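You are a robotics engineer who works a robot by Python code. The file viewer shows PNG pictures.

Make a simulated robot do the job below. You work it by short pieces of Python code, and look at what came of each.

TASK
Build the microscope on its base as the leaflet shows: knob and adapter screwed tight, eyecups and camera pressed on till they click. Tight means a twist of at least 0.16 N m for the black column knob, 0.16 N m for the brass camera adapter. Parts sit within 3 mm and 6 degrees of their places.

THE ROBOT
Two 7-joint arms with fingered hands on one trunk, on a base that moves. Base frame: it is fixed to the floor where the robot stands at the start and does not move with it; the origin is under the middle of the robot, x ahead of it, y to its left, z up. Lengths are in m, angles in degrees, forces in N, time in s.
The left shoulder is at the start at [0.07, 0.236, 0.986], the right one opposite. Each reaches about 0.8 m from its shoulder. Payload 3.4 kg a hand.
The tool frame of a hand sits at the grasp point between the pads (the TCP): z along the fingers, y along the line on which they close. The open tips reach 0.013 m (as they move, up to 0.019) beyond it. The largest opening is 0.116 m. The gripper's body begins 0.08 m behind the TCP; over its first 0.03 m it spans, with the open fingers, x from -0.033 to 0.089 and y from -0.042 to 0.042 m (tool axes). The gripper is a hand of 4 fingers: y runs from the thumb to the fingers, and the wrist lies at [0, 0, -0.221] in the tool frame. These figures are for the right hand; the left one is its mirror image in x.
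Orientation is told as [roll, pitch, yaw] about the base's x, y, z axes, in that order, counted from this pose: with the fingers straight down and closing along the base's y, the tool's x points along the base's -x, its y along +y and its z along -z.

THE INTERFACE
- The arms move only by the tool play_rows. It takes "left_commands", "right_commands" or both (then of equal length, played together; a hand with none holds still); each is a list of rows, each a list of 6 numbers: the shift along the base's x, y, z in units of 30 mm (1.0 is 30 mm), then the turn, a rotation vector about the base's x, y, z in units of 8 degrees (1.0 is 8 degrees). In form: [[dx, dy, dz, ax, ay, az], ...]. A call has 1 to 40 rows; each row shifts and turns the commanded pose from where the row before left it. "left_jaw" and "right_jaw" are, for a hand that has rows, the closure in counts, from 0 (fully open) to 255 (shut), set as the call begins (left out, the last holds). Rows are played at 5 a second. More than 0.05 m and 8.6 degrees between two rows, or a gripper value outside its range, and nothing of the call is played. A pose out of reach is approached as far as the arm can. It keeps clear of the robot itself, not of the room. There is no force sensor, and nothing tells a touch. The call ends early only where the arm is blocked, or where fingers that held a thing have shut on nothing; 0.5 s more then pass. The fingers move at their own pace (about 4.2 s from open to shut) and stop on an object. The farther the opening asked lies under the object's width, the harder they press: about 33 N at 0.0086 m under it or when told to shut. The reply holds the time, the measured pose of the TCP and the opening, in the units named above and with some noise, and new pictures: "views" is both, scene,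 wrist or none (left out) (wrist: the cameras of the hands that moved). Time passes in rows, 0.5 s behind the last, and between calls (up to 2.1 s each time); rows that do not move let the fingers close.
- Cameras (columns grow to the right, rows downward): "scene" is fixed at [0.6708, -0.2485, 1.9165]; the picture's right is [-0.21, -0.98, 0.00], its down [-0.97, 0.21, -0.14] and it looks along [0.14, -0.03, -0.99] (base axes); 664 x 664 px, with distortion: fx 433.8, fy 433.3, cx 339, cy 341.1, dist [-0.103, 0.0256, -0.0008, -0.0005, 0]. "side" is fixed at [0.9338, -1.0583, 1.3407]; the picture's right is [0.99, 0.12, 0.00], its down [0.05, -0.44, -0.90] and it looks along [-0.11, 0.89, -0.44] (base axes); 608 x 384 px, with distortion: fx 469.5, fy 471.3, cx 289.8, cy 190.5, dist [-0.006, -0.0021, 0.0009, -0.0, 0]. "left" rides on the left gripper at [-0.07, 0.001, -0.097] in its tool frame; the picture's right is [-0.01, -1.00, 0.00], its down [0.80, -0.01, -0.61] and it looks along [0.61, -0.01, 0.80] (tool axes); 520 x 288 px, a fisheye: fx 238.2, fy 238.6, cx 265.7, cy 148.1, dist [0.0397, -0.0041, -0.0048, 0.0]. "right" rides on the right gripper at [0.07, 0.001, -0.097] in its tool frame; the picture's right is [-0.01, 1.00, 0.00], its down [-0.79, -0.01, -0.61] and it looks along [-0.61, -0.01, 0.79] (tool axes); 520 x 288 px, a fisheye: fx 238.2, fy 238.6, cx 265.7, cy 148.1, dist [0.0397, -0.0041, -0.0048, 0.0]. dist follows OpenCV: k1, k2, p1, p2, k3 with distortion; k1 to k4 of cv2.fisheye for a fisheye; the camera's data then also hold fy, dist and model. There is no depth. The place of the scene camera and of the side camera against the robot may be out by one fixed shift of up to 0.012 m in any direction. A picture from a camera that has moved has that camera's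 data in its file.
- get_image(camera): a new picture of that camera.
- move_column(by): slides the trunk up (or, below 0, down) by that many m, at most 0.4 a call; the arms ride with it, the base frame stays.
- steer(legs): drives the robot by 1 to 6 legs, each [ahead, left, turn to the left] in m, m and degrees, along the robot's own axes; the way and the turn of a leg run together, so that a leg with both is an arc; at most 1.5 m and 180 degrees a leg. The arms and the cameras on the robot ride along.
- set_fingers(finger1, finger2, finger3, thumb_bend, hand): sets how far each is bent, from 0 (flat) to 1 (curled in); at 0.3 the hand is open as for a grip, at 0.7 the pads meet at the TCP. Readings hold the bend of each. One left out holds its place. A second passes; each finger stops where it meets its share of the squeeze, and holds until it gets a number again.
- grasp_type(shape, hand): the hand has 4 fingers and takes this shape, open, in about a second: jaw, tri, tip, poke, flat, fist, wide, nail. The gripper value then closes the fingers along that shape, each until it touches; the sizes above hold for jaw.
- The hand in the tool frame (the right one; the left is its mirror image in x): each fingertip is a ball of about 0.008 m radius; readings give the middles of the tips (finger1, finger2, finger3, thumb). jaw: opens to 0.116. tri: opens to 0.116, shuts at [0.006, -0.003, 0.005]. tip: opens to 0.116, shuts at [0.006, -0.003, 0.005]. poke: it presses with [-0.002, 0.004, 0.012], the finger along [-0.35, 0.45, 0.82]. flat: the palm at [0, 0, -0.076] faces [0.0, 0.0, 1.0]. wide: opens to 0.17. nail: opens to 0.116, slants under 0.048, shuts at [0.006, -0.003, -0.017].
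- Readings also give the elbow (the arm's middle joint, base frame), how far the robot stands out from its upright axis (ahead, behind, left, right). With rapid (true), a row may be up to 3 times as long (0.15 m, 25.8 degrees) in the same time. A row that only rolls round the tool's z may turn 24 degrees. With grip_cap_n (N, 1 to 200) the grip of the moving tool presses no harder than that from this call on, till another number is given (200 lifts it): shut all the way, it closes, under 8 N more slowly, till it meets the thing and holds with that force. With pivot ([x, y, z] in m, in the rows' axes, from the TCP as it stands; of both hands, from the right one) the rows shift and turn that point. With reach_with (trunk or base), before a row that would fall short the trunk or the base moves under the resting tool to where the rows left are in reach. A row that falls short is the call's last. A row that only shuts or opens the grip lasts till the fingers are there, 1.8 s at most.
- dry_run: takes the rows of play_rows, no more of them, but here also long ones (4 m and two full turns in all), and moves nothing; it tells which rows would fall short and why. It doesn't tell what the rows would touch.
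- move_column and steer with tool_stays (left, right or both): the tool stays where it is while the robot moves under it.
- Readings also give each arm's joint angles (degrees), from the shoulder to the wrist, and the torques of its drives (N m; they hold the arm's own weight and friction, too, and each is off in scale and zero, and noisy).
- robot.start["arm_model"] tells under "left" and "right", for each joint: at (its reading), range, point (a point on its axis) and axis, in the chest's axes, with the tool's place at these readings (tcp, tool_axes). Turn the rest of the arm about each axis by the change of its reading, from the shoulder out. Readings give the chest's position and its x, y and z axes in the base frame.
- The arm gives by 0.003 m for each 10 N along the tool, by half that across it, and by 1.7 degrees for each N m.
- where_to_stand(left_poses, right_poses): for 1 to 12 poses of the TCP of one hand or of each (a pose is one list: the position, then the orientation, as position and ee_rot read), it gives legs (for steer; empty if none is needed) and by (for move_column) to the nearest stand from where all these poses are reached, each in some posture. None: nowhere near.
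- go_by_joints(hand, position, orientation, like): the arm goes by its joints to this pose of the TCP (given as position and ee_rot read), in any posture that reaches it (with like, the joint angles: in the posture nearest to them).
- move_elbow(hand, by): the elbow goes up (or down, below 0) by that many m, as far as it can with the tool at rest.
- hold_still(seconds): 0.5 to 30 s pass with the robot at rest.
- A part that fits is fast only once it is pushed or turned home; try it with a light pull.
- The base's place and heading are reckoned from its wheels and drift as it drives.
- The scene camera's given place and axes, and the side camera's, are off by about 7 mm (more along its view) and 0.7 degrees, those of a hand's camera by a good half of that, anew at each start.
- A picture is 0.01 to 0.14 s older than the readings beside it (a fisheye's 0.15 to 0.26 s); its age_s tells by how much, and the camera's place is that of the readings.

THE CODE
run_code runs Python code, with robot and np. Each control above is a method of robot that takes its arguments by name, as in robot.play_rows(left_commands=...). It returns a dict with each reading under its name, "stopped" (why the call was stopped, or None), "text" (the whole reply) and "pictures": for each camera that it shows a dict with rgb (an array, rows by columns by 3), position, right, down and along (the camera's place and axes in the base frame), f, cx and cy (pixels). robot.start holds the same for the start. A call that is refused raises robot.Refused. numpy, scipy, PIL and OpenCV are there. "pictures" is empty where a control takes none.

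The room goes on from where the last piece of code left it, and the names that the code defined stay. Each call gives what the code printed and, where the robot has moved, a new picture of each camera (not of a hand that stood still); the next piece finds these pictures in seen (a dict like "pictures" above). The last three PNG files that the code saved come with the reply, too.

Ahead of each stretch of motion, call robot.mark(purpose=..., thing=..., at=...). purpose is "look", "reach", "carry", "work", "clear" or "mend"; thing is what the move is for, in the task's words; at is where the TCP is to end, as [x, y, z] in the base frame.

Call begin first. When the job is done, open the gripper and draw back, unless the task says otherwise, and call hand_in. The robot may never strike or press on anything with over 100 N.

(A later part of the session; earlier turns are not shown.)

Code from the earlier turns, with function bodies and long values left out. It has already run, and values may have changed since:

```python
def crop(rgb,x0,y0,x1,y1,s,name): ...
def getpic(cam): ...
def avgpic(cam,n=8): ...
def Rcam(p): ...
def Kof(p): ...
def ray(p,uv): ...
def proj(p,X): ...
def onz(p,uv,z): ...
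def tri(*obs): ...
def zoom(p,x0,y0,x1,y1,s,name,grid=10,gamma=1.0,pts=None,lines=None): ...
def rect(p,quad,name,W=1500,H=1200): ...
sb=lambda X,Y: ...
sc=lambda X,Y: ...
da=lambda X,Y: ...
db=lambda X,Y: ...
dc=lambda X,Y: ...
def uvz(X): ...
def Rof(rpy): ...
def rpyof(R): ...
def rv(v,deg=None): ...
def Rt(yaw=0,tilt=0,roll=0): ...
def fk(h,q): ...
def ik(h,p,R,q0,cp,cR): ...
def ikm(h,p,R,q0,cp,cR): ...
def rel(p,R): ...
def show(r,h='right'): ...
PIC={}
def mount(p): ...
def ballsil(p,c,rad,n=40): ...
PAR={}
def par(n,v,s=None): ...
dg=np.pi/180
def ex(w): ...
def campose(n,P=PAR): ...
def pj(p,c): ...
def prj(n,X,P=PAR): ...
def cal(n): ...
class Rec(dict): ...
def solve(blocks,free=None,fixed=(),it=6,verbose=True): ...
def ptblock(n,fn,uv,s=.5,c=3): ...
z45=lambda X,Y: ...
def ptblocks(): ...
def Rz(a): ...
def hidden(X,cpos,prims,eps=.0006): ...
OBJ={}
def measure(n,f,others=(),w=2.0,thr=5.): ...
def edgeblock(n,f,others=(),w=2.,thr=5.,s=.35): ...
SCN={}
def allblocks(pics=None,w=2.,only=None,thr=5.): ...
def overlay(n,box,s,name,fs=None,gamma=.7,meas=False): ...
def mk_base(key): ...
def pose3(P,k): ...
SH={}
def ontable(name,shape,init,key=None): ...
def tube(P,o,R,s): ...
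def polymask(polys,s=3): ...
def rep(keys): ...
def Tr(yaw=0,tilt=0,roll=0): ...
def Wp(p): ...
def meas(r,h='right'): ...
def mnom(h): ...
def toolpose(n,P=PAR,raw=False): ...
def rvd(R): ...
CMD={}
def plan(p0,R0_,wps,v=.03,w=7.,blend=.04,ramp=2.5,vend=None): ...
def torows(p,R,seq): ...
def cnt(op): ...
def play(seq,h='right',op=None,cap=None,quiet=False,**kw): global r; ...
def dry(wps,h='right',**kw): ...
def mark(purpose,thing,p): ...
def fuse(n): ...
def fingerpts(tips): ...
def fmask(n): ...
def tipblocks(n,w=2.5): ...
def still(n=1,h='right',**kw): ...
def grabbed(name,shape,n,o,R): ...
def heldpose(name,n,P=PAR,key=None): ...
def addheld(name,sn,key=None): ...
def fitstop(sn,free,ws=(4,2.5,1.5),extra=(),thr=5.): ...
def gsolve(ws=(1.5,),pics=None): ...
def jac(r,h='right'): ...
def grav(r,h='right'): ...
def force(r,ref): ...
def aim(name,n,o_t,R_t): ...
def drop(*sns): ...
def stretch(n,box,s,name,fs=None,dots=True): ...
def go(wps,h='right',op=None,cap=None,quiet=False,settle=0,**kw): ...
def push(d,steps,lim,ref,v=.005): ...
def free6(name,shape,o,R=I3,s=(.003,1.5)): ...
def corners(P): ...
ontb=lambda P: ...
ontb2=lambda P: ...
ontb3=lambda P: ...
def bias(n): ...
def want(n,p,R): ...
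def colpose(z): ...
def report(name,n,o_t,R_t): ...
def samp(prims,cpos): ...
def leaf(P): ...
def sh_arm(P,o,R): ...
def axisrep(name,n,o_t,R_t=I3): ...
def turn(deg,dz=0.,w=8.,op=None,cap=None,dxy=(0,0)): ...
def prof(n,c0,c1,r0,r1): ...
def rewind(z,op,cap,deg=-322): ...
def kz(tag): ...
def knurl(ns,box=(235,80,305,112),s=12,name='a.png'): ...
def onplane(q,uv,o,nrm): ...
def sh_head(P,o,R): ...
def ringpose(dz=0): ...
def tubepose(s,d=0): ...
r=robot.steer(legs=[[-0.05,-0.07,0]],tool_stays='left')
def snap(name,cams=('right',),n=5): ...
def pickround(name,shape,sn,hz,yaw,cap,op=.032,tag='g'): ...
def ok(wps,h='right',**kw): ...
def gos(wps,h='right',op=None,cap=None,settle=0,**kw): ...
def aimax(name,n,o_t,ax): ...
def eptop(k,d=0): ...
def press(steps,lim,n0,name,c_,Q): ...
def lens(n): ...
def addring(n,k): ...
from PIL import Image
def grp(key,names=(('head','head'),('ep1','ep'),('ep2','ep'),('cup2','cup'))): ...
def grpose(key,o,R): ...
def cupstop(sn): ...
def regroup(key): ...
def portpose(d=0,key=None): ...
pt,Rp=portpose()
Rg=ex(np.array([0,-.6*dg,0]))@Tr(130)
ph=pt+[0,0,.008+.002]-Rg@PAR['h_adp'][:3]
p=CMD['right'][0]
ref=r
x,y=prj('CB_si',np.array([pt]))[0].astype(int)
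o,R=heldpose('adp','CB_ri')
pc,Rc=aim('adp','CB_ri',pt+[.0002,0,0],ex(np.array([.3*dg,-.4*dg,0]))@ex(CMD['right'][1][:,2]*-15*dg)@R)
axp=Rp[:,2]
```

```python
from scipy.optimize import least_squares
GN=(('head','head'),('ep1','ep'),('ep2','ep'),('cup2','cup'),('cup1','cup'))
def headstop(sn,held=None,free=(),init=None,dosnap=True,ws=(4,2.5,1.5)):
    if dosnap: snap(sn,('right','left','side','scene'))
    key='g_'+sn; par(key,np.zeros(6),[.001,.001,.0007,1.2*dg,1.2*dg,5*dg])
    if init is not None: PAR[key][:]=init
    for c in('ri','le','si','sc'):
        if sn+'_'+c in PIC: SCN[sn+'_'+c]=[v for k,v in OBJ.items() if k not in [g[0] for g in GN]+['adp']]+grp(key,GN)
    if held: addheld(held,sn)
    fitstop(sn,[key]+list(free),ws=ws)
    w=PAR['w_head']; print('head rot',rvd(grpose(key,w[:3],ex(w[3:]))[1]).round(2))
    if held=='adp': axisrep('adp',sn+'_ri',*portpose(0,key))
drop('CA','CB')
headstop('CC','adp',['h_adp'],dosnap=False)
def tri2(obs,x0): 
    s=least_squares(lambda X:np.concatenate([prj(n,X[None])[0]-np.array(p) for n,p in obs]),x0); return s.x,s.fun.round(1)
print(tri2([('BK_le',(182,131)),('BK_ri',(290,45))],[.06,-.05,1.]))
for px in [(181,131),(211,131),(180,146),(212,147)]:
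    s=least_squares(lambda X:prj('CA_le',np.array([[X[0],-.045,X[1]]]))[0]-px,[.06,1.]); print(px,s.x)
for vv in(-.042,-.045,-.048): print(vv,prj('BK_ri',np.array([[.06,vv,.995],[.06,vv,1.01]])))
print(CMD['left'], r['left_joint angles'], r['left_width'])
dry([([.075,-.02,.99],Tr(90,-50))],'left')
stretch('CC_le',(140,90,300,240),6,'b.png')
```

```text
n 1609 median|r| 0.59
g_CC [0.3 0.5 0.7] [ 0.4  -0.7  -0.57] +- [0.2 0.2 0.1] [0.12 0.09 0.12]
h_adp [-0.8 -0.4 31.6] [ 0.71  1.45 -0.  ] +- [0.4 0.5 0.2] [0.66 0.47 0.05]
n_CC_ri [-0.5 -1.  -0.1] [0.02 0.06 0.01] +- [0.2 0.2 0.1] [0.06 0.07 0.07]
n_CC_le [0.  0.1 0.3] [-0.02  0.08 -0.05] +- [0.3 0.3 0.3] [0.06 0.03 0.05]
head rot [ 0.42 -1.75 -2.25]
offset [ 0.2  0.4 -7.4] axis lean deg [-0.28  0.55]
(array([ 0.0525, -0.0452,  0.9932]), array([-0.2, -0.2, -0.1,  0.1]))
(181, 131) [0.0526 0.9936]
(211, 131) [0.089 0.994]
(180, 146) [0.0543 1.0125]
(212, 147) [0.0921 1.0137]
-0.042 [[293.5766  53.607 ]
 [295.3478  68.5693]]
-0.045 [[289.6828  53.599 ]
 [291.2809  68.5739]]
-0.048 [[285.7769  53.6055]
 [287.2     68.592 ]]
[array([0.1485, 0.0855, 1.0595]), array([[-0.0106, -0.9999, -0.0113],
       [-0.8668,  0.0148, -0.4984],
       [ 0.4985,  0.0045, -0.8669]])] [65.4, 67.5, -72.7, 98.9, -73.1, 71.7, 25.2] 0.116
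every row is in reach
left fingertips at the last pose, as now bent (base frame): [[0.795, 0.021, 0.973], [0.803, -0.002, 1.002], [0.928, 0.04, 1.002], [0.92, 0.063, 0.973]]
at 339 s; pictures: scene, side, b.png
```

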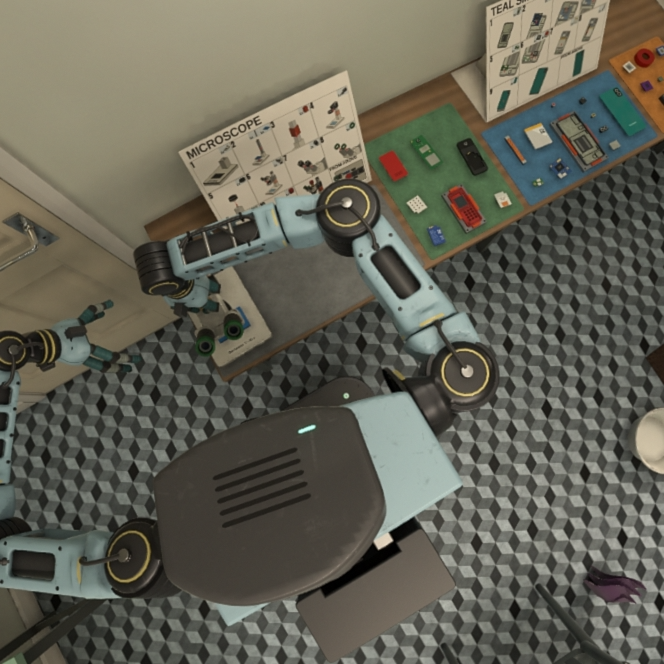

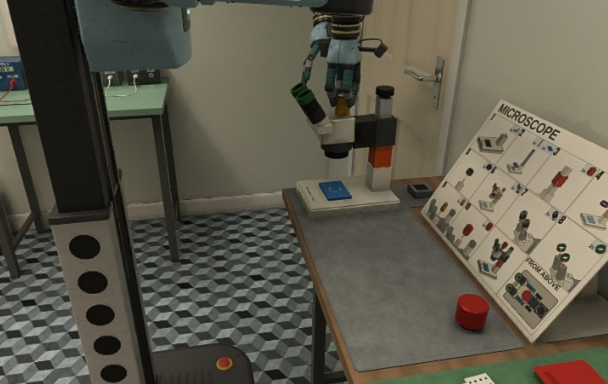

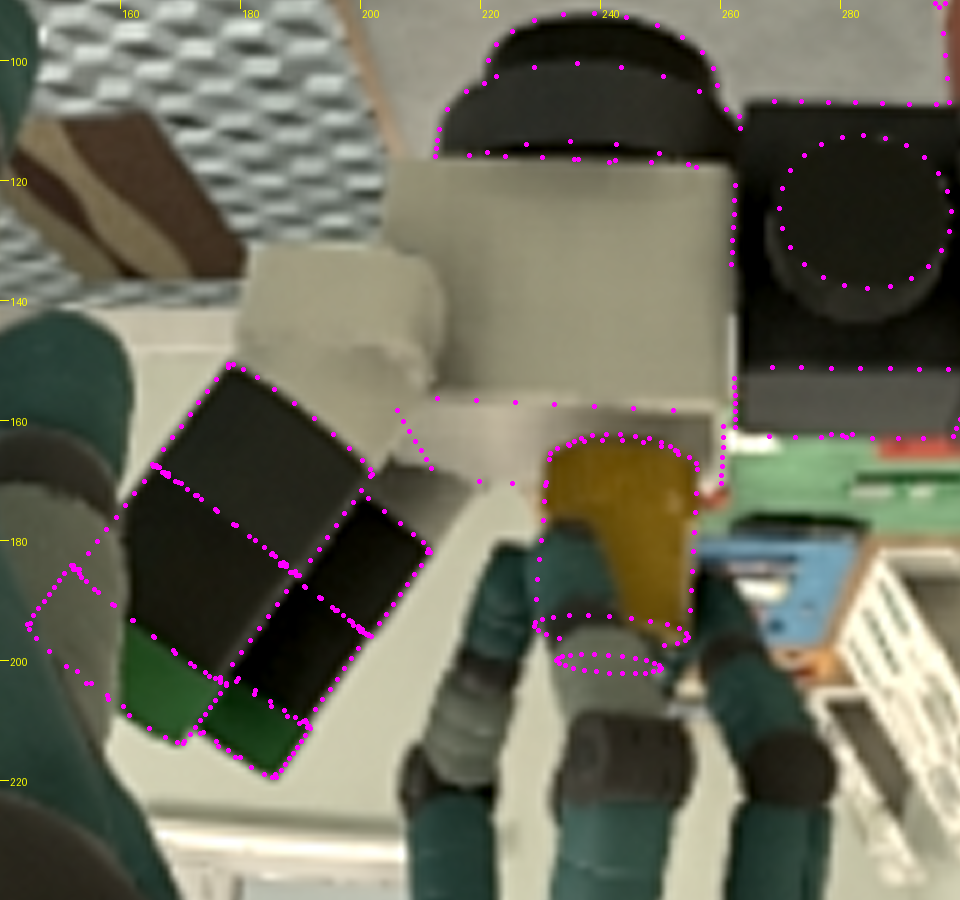

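```python
pl=np.array([.068,-.0229,.9917])
mark('reach','head (steady it for the adapter)',pl)
gos([(pl+[.008,.05,.012],Tr(90,-48)),(pl+[0,.009,0],Tr(90,-50),.006)],'left',op=.004,cap=15,v=.01,settle=2)
headstop('CD','adp',[],init=PAR['g_CC'])
t,Rl=toolpose('CD_le'); print(t,rvd(Rl@Tr(90,-50).T)); print(t+np.array(r['left_fingertips'])@Rl.T)
stretch('CD_le',(0,0,520,288),2.5,'a.png') if False else stretch('CD_le',(100,0,460,288),3,'a.png')
x,y=prj('CD_sc',np.array([pl]))[0].astype(int)
stretch('CD_sc',(x-50,y-60,x+70,y+40),8,'b.png',dots=False)
```

```text
t 342.9 n 21 stop None cmd [ 0.068  -0.0139  0.9917] err [-0.7 -0.1  1.1] [ 0.1  0.1 -0.1] w 0.0031
   q [46.5, 69.6, -75.7, 110.9, -62.4, 44.1, 14.4] tau [7.63, 4.06, 5.17, 2.26, 0.54, -0.19, -0.01] cz 1.3263
CD_ri pic-cmd [ 0.4  0.1 -0.8] [-0.17  0.32 -0.29]
CD_le pic-cmd [-0.6 -0.7  1.1] [ 0.16  0.06 -0.08]
n 1819 median|r| 0.59
g_CD [-0.2 -0.2  0.6] [-0.09 -0.49 -0.5 ] +- [0.2 0.2 0.1] [0.11 0.08 0.11]
n_CD_ri [-0.2 -0.9 -0.5] [ 0.07  0.18 -0.03] +- [0.2 0.2 0.1] [0.05 0.07 0.06]
n_CD_le [ 0.3 -0.4  0.9] [0.09 0.11 0.01] +- [0.2 0.2 0.2] [0.05 0.03 0.05]
head rot [-0.07 -1.55 -2.18]
offset [ 0.4  0.6 -7.9] axis lean deg [-0.33  0.01]
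[ 0.0678 -0.015   0.9935] [ 0.2469  0.1759 -0.0663]
[[ 0.0572 -0.0063  0.9751]
 [ 0.0574 -0.0311  1.0043]
 [ 0.0779 -0.0311  1.0049]
 [ 0.078  -0.0068  0.9757]]
at 343 s; pictures: scene, left, side, a.png, b.png
```

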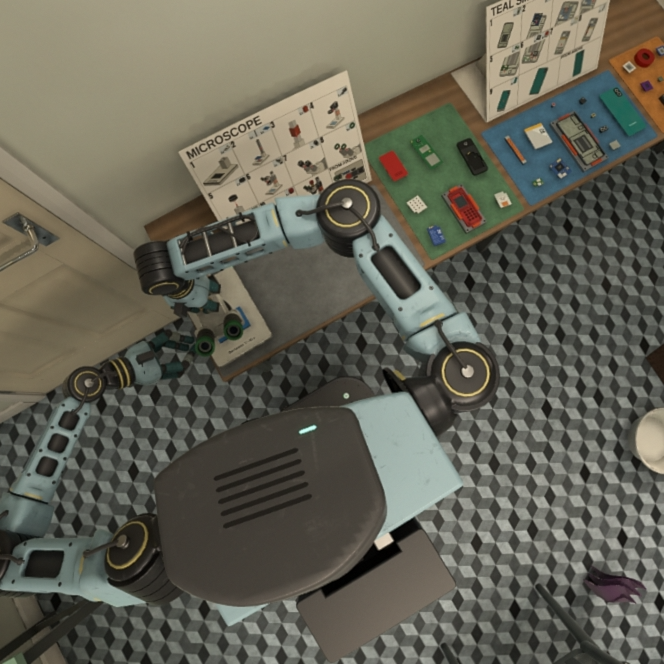

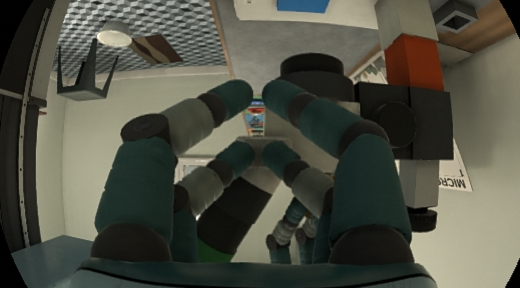

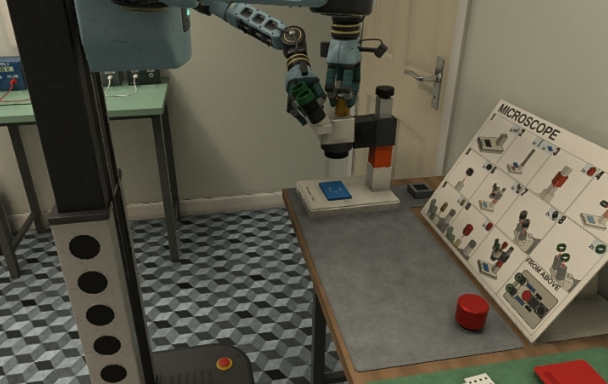

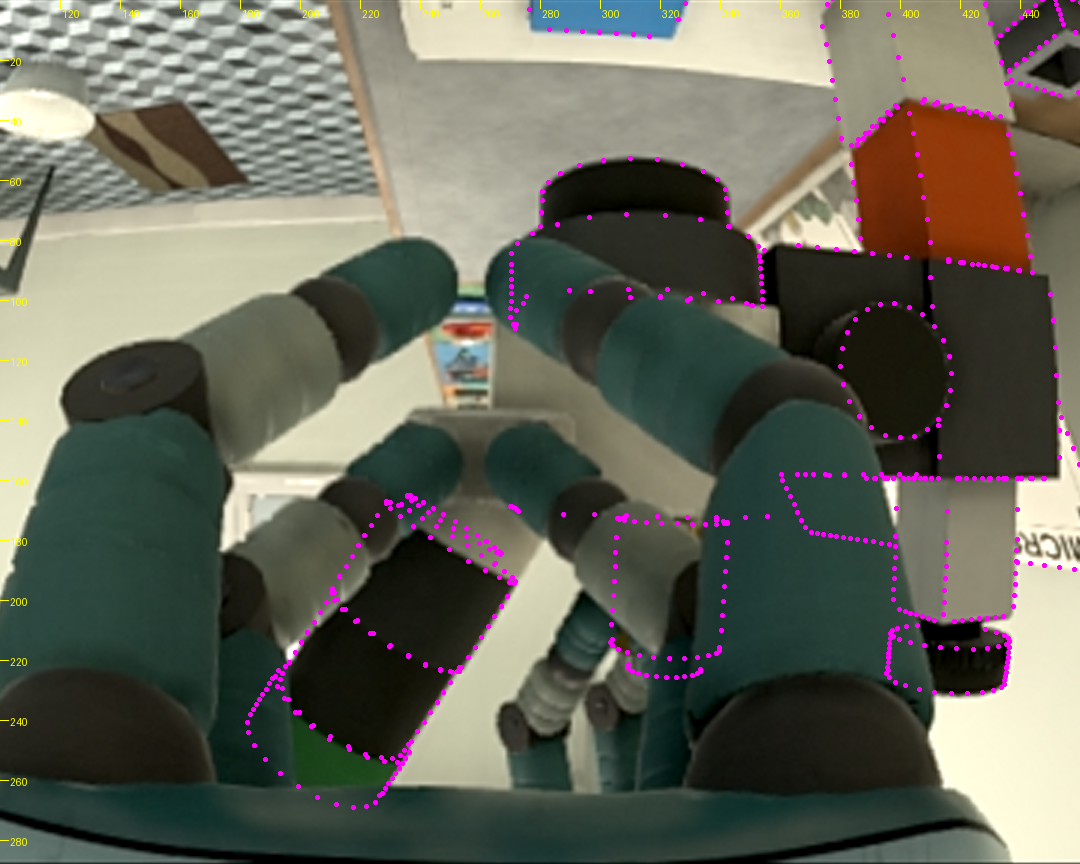

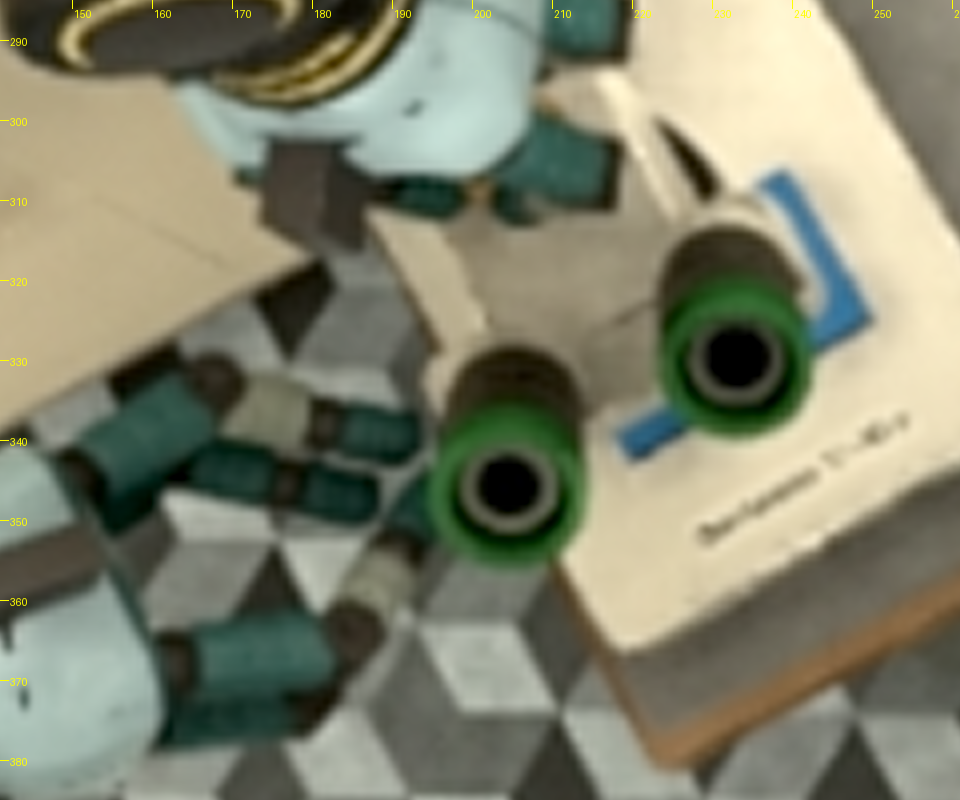

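```python
pl2=CMD['left'][0]+[.002,-.0075,-.001]
mark('reach','head (steady it for the adapter)',pl2)
go([(pl2,None)],'left',v=.003,ramp=1.5)
ECC=np.array([-.0012,0,0])
def stroke(deg,dz=0.,w=8.,op=None,cap=None,dxy=(0,0),settle=0):
    p,R=CMD['right']; n=int(np.ceil(abs(deg)/w)); c=p+R@ECC; seq=[]
    for i in range(n):
        Ri=R@ex(np.array([0,0,deg*dg*(i+1)/n])); seq.append((c+np.r_[dxy,dz]*(i+1)/n-Ri@ECC,Ri))
    play(seq+[seq[-1]]*settle,op=op,cap=cap,quiet=True); pm,Rm=meas(r)
    print('q7',r['right_joint angles'][6],'tau7',r['right_joint torques'][6],'z',pm[2].round(4),'cmdz',CMD['right'][0][2].round(4),'err',((pm-CMD['right'][0])*1000).round(1),rvd(Rm@CMD['right'][1].T).round(1),'F',force(r,ref)[:3],'w',r['right_width'],r['stopped'])
    return r['right_joint torques'][6]
mark('work','brass camera adapter',CMD['right'][0]-[0,0,.003])
print(force(r,ref))
stroke(120,-.0008,dxy=(.0004,0),cap=12)
headstop('CE','adp',['h_adp'])
stretch('CE_ri',(0,0,520,288),2,'a.png')
x,y=prj('CE_si',np.array([pt]))[0].astype(int)
stretch('CE_si',(x-55,y-50,x+55,y+25),9,'c.png')
```

```text
t 344.0 n 4 stop None cmd [ 0.07   -0.0214  0.9907] err [-0.5  2.   0.6] [-0.1 -0.2 -0.2] w 0.003
   q [46.5, 68.5, -75.8, 110.5, -63.0, 43.6, 14.8] tau [7.96, 1.69, 6.08, 2.97, 0.84, -0.69, 0.07] cz 1.3262
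[-2.52  1.45 -3.24 -0.05 -0.    0.05]
q7 -38.9 tau7 0.06 z 1.0491 cmdz 1.0507 err [ 0.6 -1.3 -1.6] [-0.1  0.  -0. ] F [-3.67  0.52 -5.81] w 0.0037 None
CE_ri pic-cmd [ 0.4 -1.1 -0.9] [-0.04  0.01 -0.07]
CE_le pic-cmd [-1.1  1.5  1.9] [-0.19 -0.25 -0.26]
n 1688 median|r| 0.59
g_CE [-0.6  0.2  0.3] [0.21 0.11 0.45] +- [0.1 0.2 0.1] [0.12 0.07 0.12]
h_adp [-0.3 -0.2 31.1] [0.01 0.87 0.  ] +- [0.5 0.4 0.3] [0.5  0.61 0.05]
n_CE_ri [-0.6  0.  -0.9] [ 0.02 -0.11  0.1 ] +- [0.2 0.3 0.2] [0.08 0.08 0.09]
n_CE_le [0.8 0.1 0. ] [0.06 0.08 0.06] +- [0.2 0.2 0.2] [0.05 0.03 0.05]
head rot [ 0.23 -0.94 -1.23]
offset [-0.6 -0.5 -8.4] axis lean deg [0.56 0.12]
at 347 s; pictures: scene, right, left, side, a.png, c.png
```

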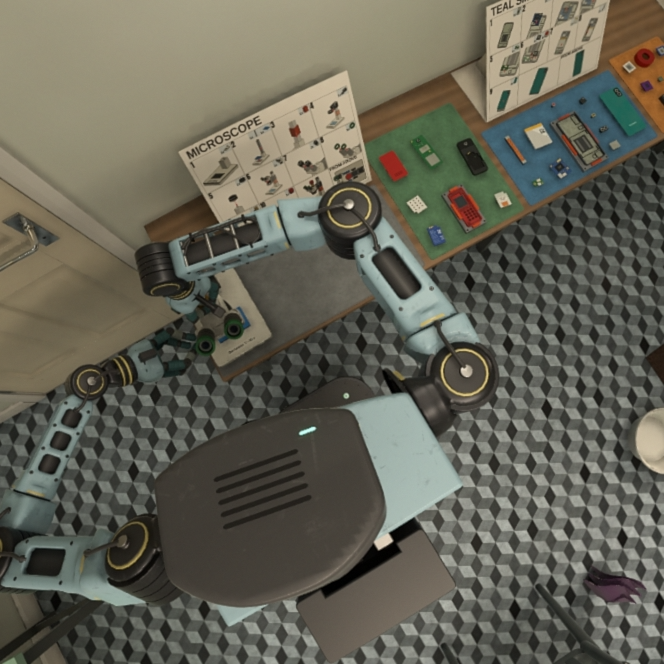

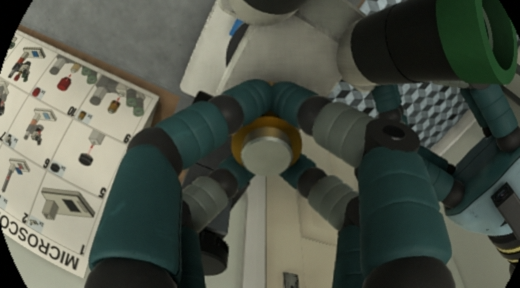

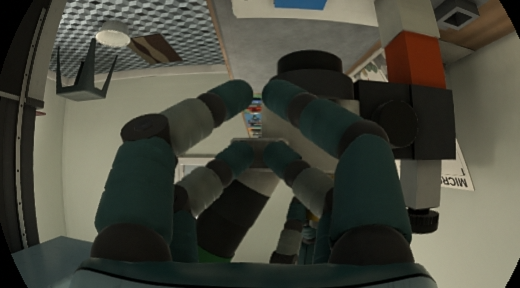

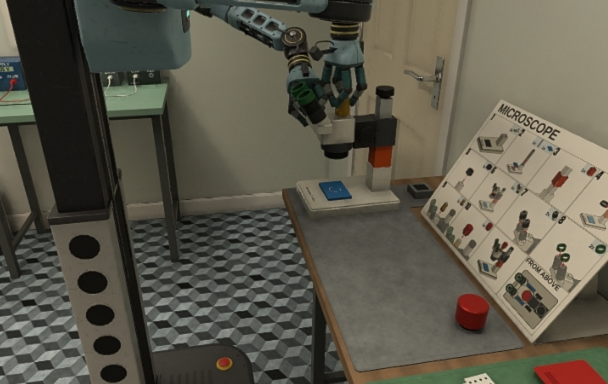

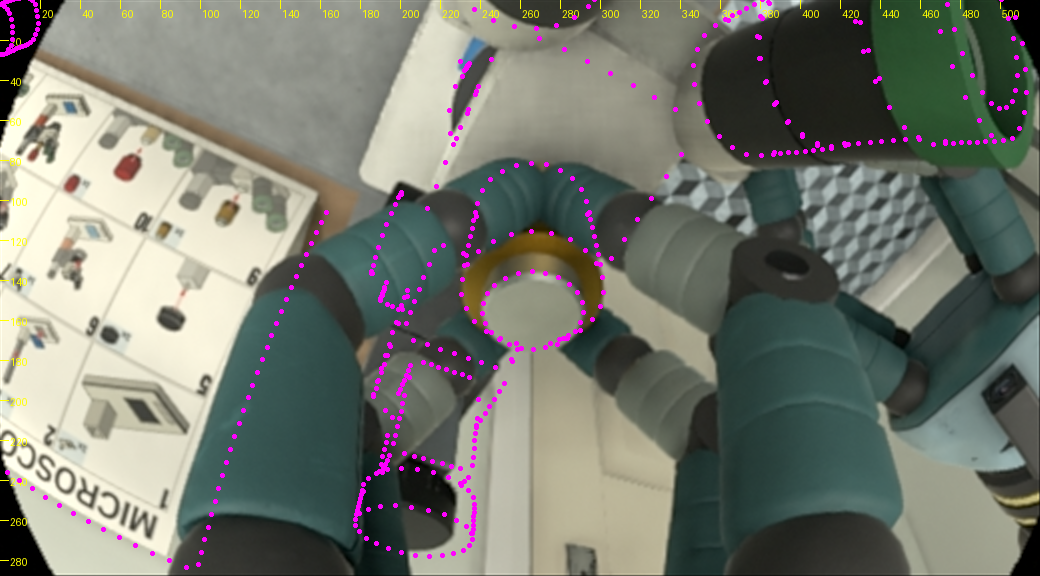

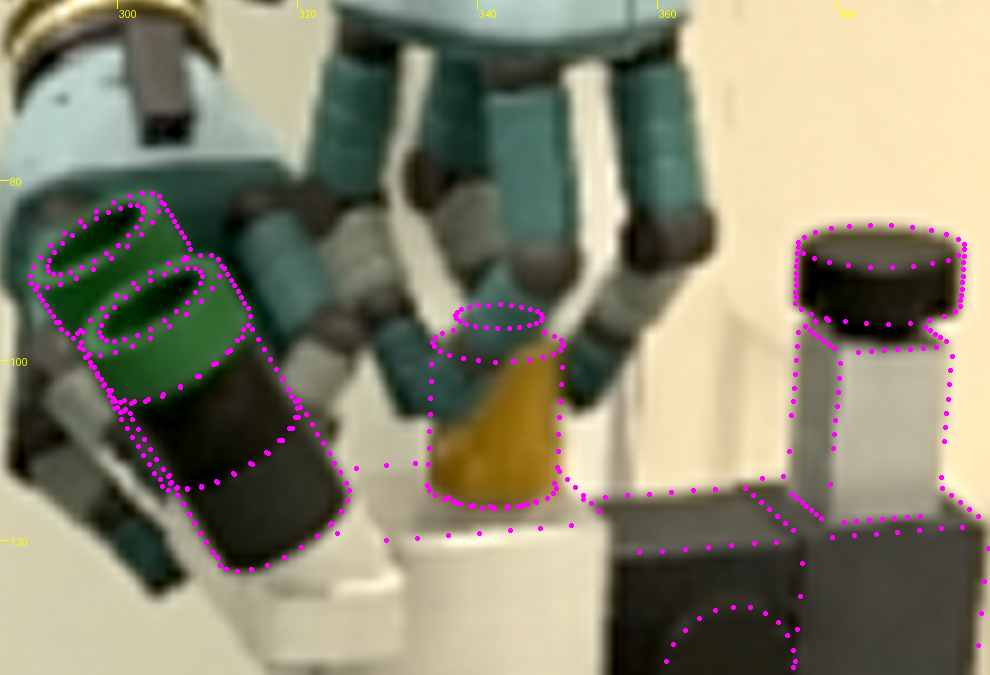

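```python
drop('CC','CD','CE')
for d in (80,60,60):
    t7=stroke(d,-d/360*.0012)
    if t7>.14 or r['stopped']: break
headstop('CF','adp',['h_adp']); print(r['right_fingertips'])
stretch('CF_ri',(0,0,520,288),2,'a.png')
stretch('CF_si',(x-55,y-50,x+55,y+25),9,'c.png')
```

```text
q7 41.2 tau7 0.08 z 1.0488 cmdz 1.0504 err [ 0.2 -1.1 -1.6] [-0.4 -0.4 -0.4] F [-2.44  3.8  -6.15] w 0.0037 None
q7 100.3 tau7 0.06 z 1.0488 cmdz 1.0502 err [-0.4 -1.  -1.4] [-0.7  0.2 -0. ] F [-0.99  3.88 -6.42] w 0.0037 None
q7 159.6 tau7 0.08 z 1.0489 cmdz 1.05 err [-0.  -1.5 -1.1] [-0.   0.3  0. ] F [-0.67  0.44 -6.27] w 0.0037 None
CF_ri pic-cmd [-1.1 -1.1 -1. ] [-0.05  0.34  0.01]
CF_le pic-cmd [-0.1  0.9  1.1] [-0.16 -0.25 -0.01]
n 1776 median|r| 0.62
g_CF [-0.6  0.7  0.2] [0.02 0.06 1.74] +- [0.1 0.2 0.1] [0.11 0.07 0.13]
h_adp [-0.  -0.3 29.7] [ 0.23 -0.06 -0.  ] +- [0.4 0.4 0.2] [0.56 0.52 0.05]
n_CF_ri [-0.6 -0.3 -0.8] [0.02 0.02 0.25] +- [0.2 0.2 0.2] [0.07 0.08 0.06]
n_CF_le [ 0.2 -0.2  0.8] [-0.01  0.07 -0.03] +- [0.2 0.2 0.2] [0.05 0.03 0.05]
head rot [ 0.06 -1.    0.06]
offset [-0.3 -1.1 -7.5] axis lean deg [ 0.57 -0.27]
[[0.0199, 0.0076, 0.0026], [-0.0189, 0.0108, 0.0036], [-0.0191, -0.0125, 0.004], [0.0198, -0.0047, 0.0032]]
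at 354 s; pictures: scene, right, side, a.png, c.png
```

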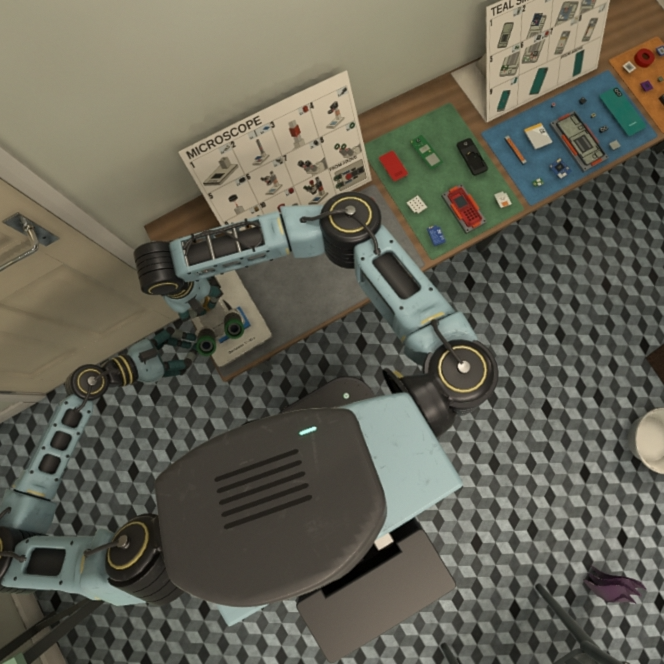

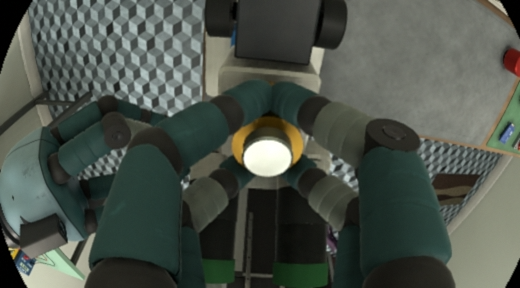

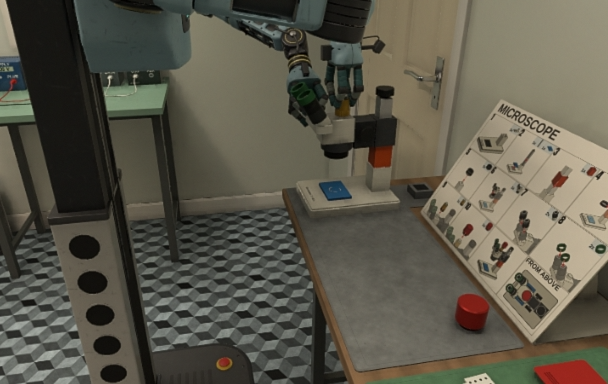

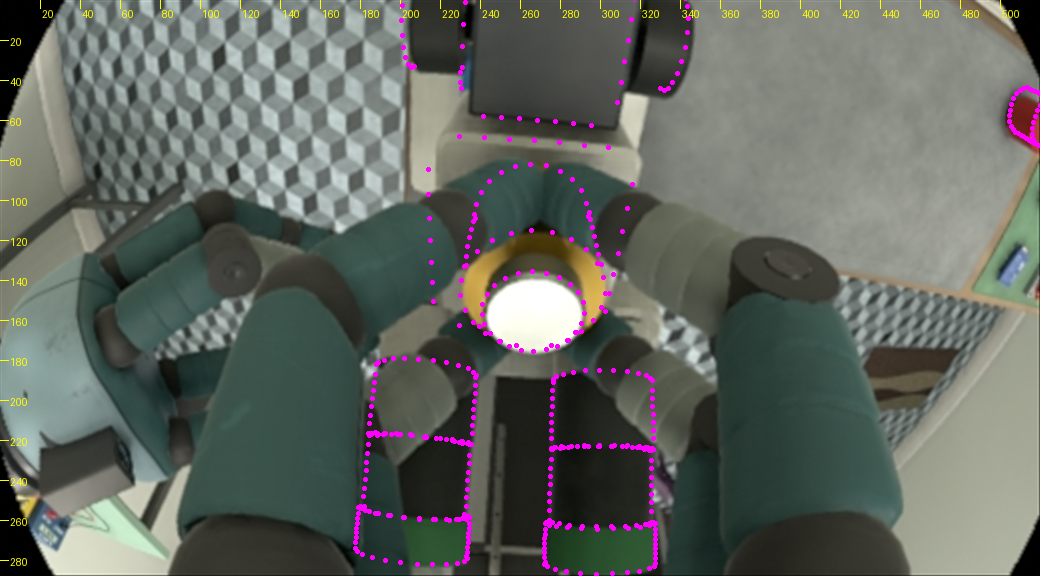

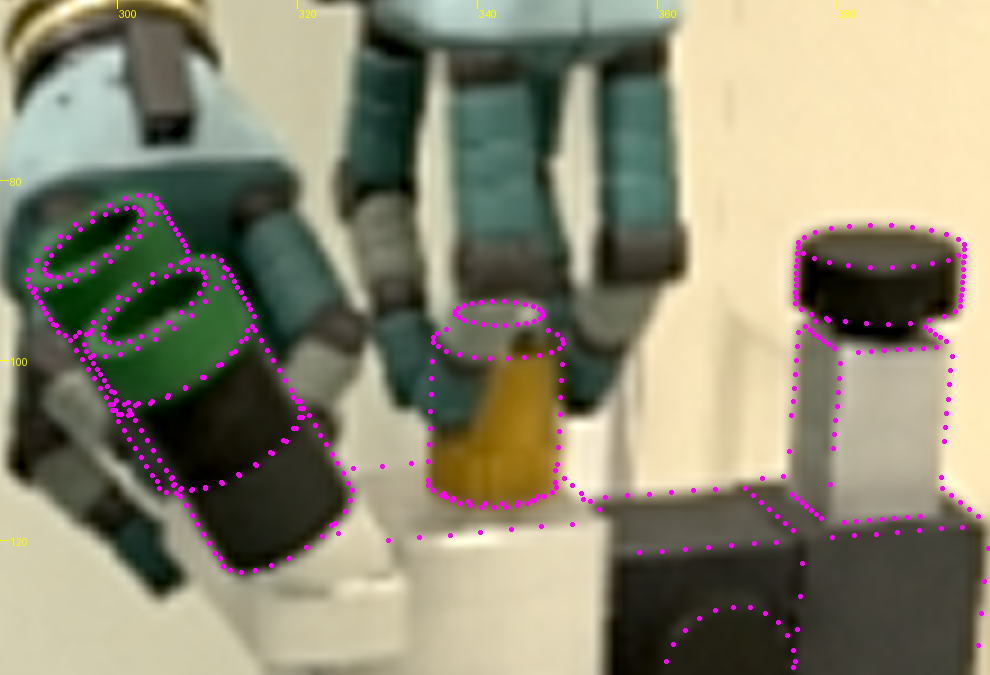

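```python
drop('CF')
cen=CMD['right'][0]+CMD['right'][1]@ECC; print(cen)
def rew(z,op=.026,deg=-320):
    p,R=CMD['right']; R1=R@ex(np.array([0,0,deg*dg])); p1=np.r_[(cen-R1@ECC)[:2],z]
    play([(p1,R)],op=op,quiet=True); print('open',r['right_width'])
    if r['right_width']<op-.006: still(1,op=op,quiet=True); print('open',r['right_width'])
    n=int(np.ceil(abs(deg)/23.5)); seq=[(p1,R@ex(np.array([0,0,deg*dg*(i+1)/n]))) for i in range(n)]
    play(seq+[seq[-1]])
rew(1.0515)
def adpstop(sn):
    snap(sn,('right','left','side','scene'))
    key='g_'+sn; par(key,np.zeros(6),[.001,.001,.0007,1.2*dg,1.2*dg,5*dg]); PAR[key][5]=1.5*dg
    par('a_'+sn,np.array([0,0,-.008]),[.0005,.0005,.003])
    def f(P):
        w=P['w_head']; c=w[:3]+[0,0,.035]; D=ex(P[key][3:]); R=ex(w[3:]); o=w[:3]+R@(np.array([P['head_d'][5],0,P['head_d'][7]])+P['a_'+sn])
        return SH['adp'](P,c+P[key][:3]+D@(o-c),D@R)
    for c in('ri','le','si','sc'): SCN[sn+'_'+c]=[v for k,v in OBJ.items() if k not in [g[0] for g in GN]+['adp']]+grp(key,GN)+[f]
    fitstop(sn,[key,'a_'+sn])
    w=PAR['w_head']; print('head rot',rvd(grpose(key,w[:3],ex(w[3:]))[1]).round(2),'adp',f(PAR)[0][1])
    stretch(sn+'_ri',(195,50,335,190),6,'a.png')
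adpstop('CG'); ref2=r
stretch('CG_ri',(225,60,305,120),12,'b.png',dots=False)
```

```text
[ 0.1229 -0.0977  1.05  ]
open 0.0252
t 358.2 n 15 stop None cmd [ 0.1239 -0.0984  1.0515] err [-1.1 -0.6 -3.8] [-0.   0.3  0.1] w 0.0261
   q [86.7, 5.4, -95.6, 81.4, 86.9, -83.1, -159.5] tau [12.94, -0.64, 6.32, 0.17, 0.0, 0.02, -0.01] cz 1.3256
CG_ri pic-cmd [-0.5  0.2 -2.7] [-0.07  0.35  0.1 ]
CG_le pic-cmd [-0.   0.7  0.9] [-0.15 -0.29 -0.03]
n 1752 median|r| 0.62
g_CG [-0.6  0.1  0.3] [0.07 0.12 1.71] +- [0.1 0.2 0.1] [0.11 0.07 0.11]
a_CG [ 0.6 -0.5 -8.1]
n_CG_ri [-0.1 -0.1 -0.4] [-0.02 -0.03 -0.12] +- [0.2 0.2 0.2] [0.07 0.08 0.07]
n_CG_le [ 0.4 -0.4  0.8] [-0.01  0.12  0.  ] +- [0.2 0.2 0.2] [0.05 0.03 0.05]
head rot [ 0.11 -0.94  0.03] adp [ 0.1238 -0.0988  1.0182]
at 358 s; pictures: scene, right, side, a.png, b.png
```

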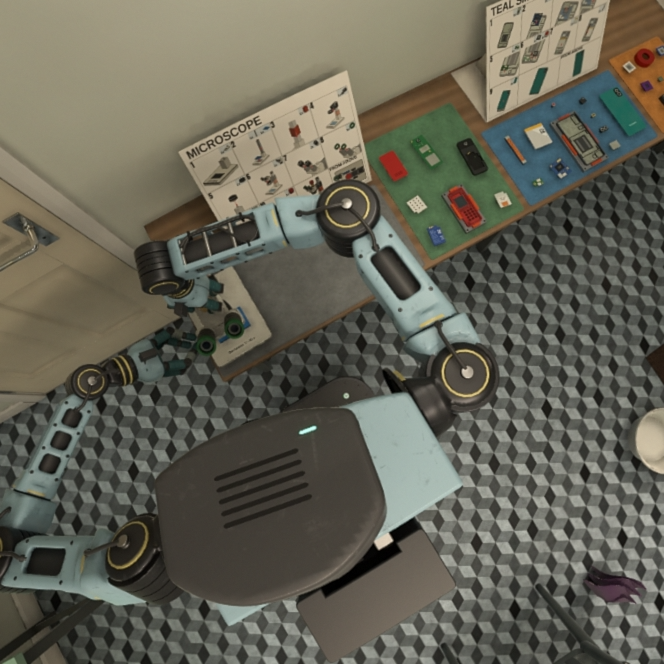

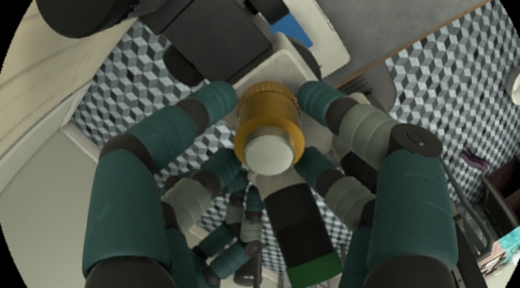

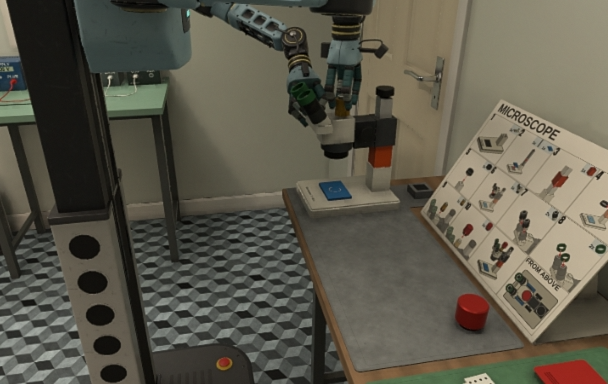

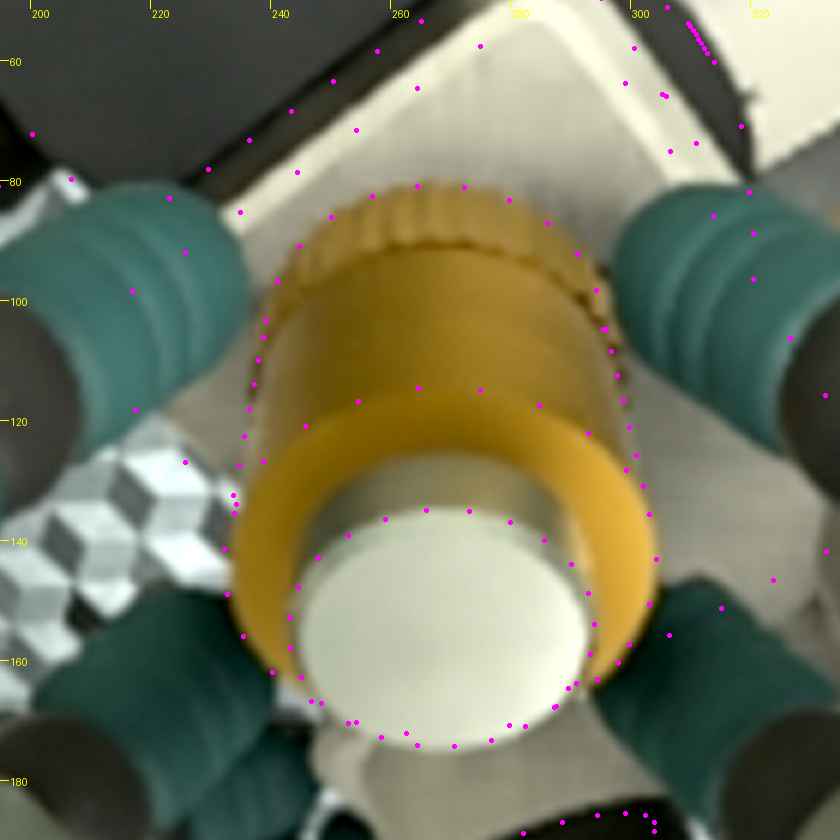

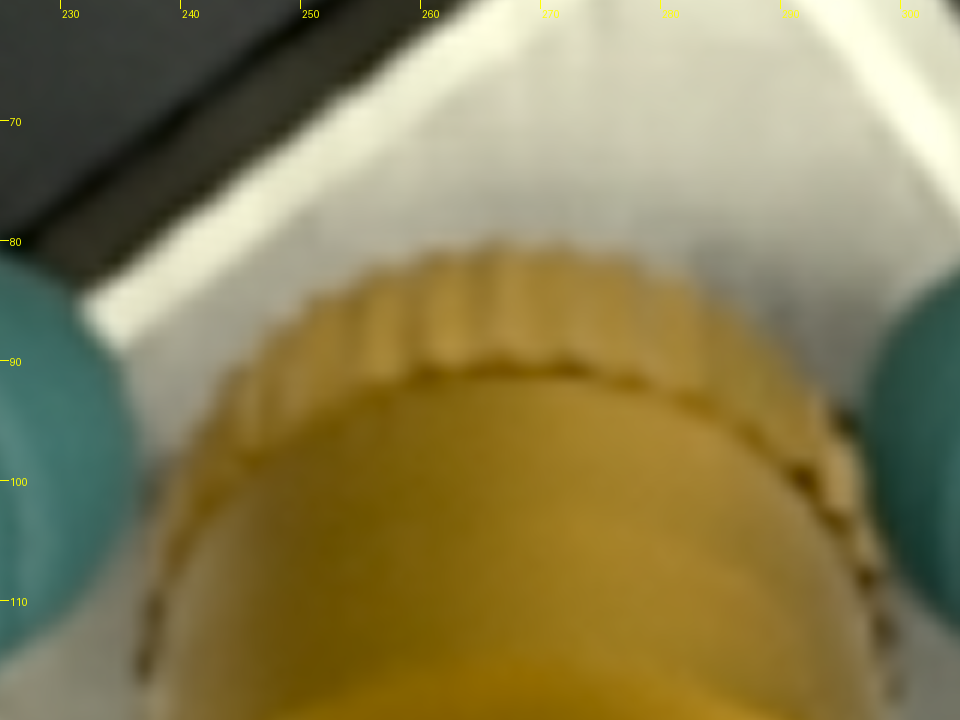

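```python
drop('CG'); cen[1]-=.0006
play([(CMD['right'][0]+[0,-.0006,0],CMD['right'][1])],op=0,cap=12); print(r['right_fingertips'],force(r,ref),force(r,ref2))
for i,d in enumerate((80,64,64,56,56)):
    t7=stroke(d,-d/360*.0015-(.0008 if i==0 else 0))
    if t7>.14 or r['stopped']: break
headstop('CH','adp',['h_adp']); print(r['right_fingertips'])
stretch('CH_si',(x-55,y-50,x+55,y+25),9,'c.png')
```

```text
t 360.2 n 1 stop None cmd [ 0.1239 -0.099   1.0515] err [-0.9 -0.5 -4.1] [ 0.2  0.3 -0.2] w 0.0022
   q [86.6, 5.5, -95.6, 81.5, 86.8, -83.0, -159.4] tau [13.35, -0.93, 6.62, 0.36, 0.16, -0.06, 0.02] cz 1.3248
[[0.0185, 0.007, 0.0043], [-0.0191, 0.0133, 0.003], [-0.019, -0.0127, 0.0041], [0.0194, -0.0043, 0.0043]] [-0.67  0.87 -0.42 -0.24  0.14  0.03] [-0.82 -0.08  1.4  -0.04 -0.   -0.03]
q7 -78.9 tau7 0.07 z 1.0481 cmdz 1.0503 err [-1.1  0.9 -2.2] [-0.  -0.  -0.2] F [-0.78  0.18 -2.44] w 0.0025 None
q7 -14.7 tau7 0.01 z 1.0486 cmdz 1.0501 err [-1.   0.1 -1.5] [ 0.2 -0.2 -0.2] F [ 2.19  0.24 -0.09] w 0.0025 None
q7 49.1 tau7 0.01 z 1.0483 cmdz 1.0498 err [-0.1 -0.6 -1.5] [-0.2 -0.2  0. ] F [-1.2  -0.71  0.13] w 0.0031 None
q7 104.5 tau7 0.09 z 1.0477 cmdz 1.0496 err [-0.1  0.2 -1.9] [-0.3  0.1 -0.3] F [-1.38  0.3  -0.31] w 0.0024 None
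q7 160.1 tau7 0.07 z 1.0484 cmdz 1.0494 err [-0.   1.1 -1. ] [-0.2  0.  -0.2] F [-1.91  1.03 -0.06] w 0.0027 None
CH_ri pic-cmd [-0.2  0.3 -1.1] [-0.21  0.05 -0.22]
CH_le pic-cmd [0.2 0.7 0.7] [-0.1  -0.21 -0.1 ]
n 1790 median|r| 0.59
g_CH [-0.5  0.4  0.5] [ 0.11 -0.4   1.63] +- [0.1 0.2 0.1] [0.11 0.07 0.13]
h_adp [-1.7  0.3 30. ] [-0.26  0.24  0.  ] +- [0.4 0.4 0.2] [0.56 0.5  0.05]
n_CH_ri [-0.5  0.1 -0.4] [ 0.08 -0.1   0.53] +- [0.2 0.2 0.2] [0.05 0.08 0.04]
n_CH_le [-0.  -0.3  0.7] [-0.04  0.03  0.02] +- [0.2 0.2 0.2] [0.05 0.03 0.05]
head rot [ 0.16 -1.45 -0.05]
offset [-0.3 -0.6 -8.8] axis lean deg [0.27 0.4 ]
[[0.0185, 0.007, 0.0043], [-0.0191, 0.0133, 0.003], [-0.019, -0.0127, 0.0041], [0.0194, -0.0043, 0.0043]]
at 371 s; pictures: scene, right, side, c.png
```

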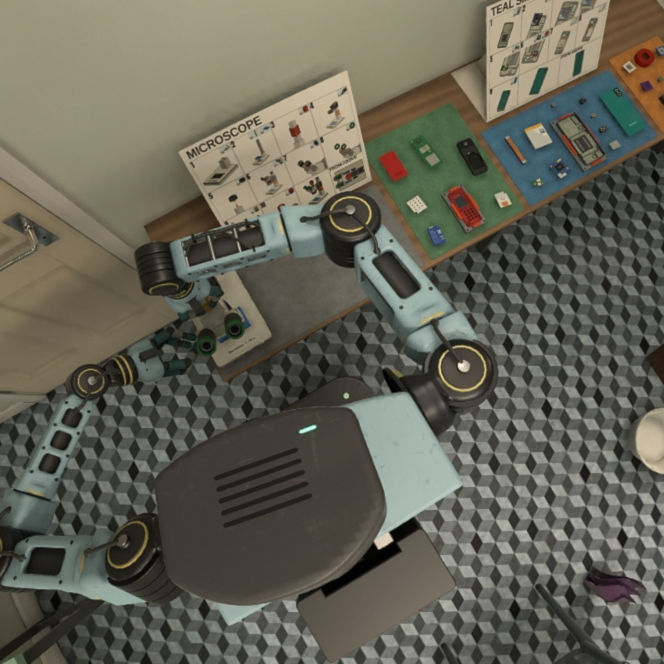

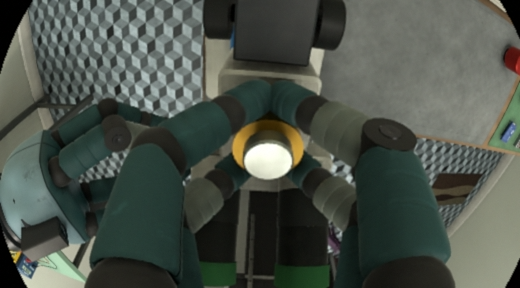

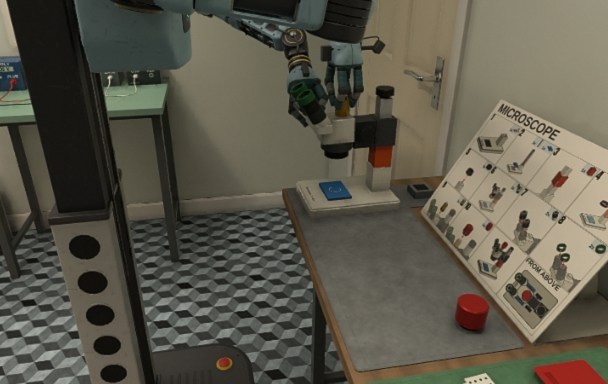

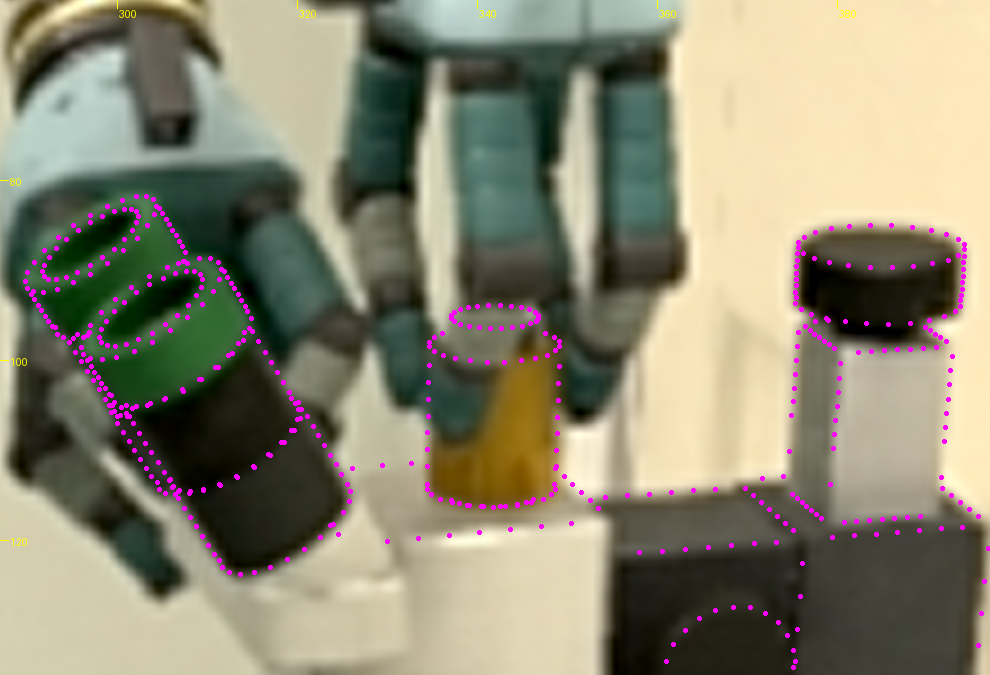

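```python
drop('CH')
rew(1.0505)
adpstop('CI'); ref2=r
ims=[]
for n in ['CB_ri','CC_ri','CE_ri','CF_ri','CG_ri','CH_ri','CI_ri','CAg_ri']:
    zoom(PIC[n],255,72,285,96,12,'t.png',gamma=.6); ims.append(np.array(Image.open('t.png').convert('RGB')))
Image.fromarray(np.vstack([np.hstack(ims[:4]),np.hstack(ims[4:])])).save('b.png')
Image.open('a.png').save('a2.png')
```

```text
open 0.0273
t 375.3 n 15 stop None cmd [ 0.1239 -0.099   1.0505] err [-1.2 -1.1 -1.5] [-0.2  0.1 -0.1] w 0.026
   q [85.7, 5.4, -95.0, 81.7, 85.6, -83.6, -159.2] tau [13.82, 0.32, 6.04, 0.66, -0.11, 0.06, 0.04] cz 1.3277
CI_ri pic-cmd [-1.1 -0.1 -1.5] [-0.14  0.11 -0.09]
CI_le pic-cmd [-0.   0.6  0.7] [-0.15 -0.22 -0.14]
n 1753 median|r| 0.64
g_CI [-0.3 -0.   0.3] [0.01 0.05 1.69] +- [0.1 0.2 0.1] [0.11 0.07 0.11]
a_CI [ 0.1 -0.4 -8.5]
n_CI_ri [-0.   0.2 -1.5] [ 0.07  0.01 -0.01] +- [0.2 0.2 0.2] [0.07 0.08 0.07]
n_CI_le [ 0.1 -0.4  0.8] [0.02 0.06 0.08] +- [0.2 0.2 0.2] [0.05 0.03 0.05]
head rot [ 0.04 -1.01  0.01] adp [ 0.1235 -0.0988  1.0178]
at 375 s; pictures: scene, right, side, t.png, b.png, a2.png
```

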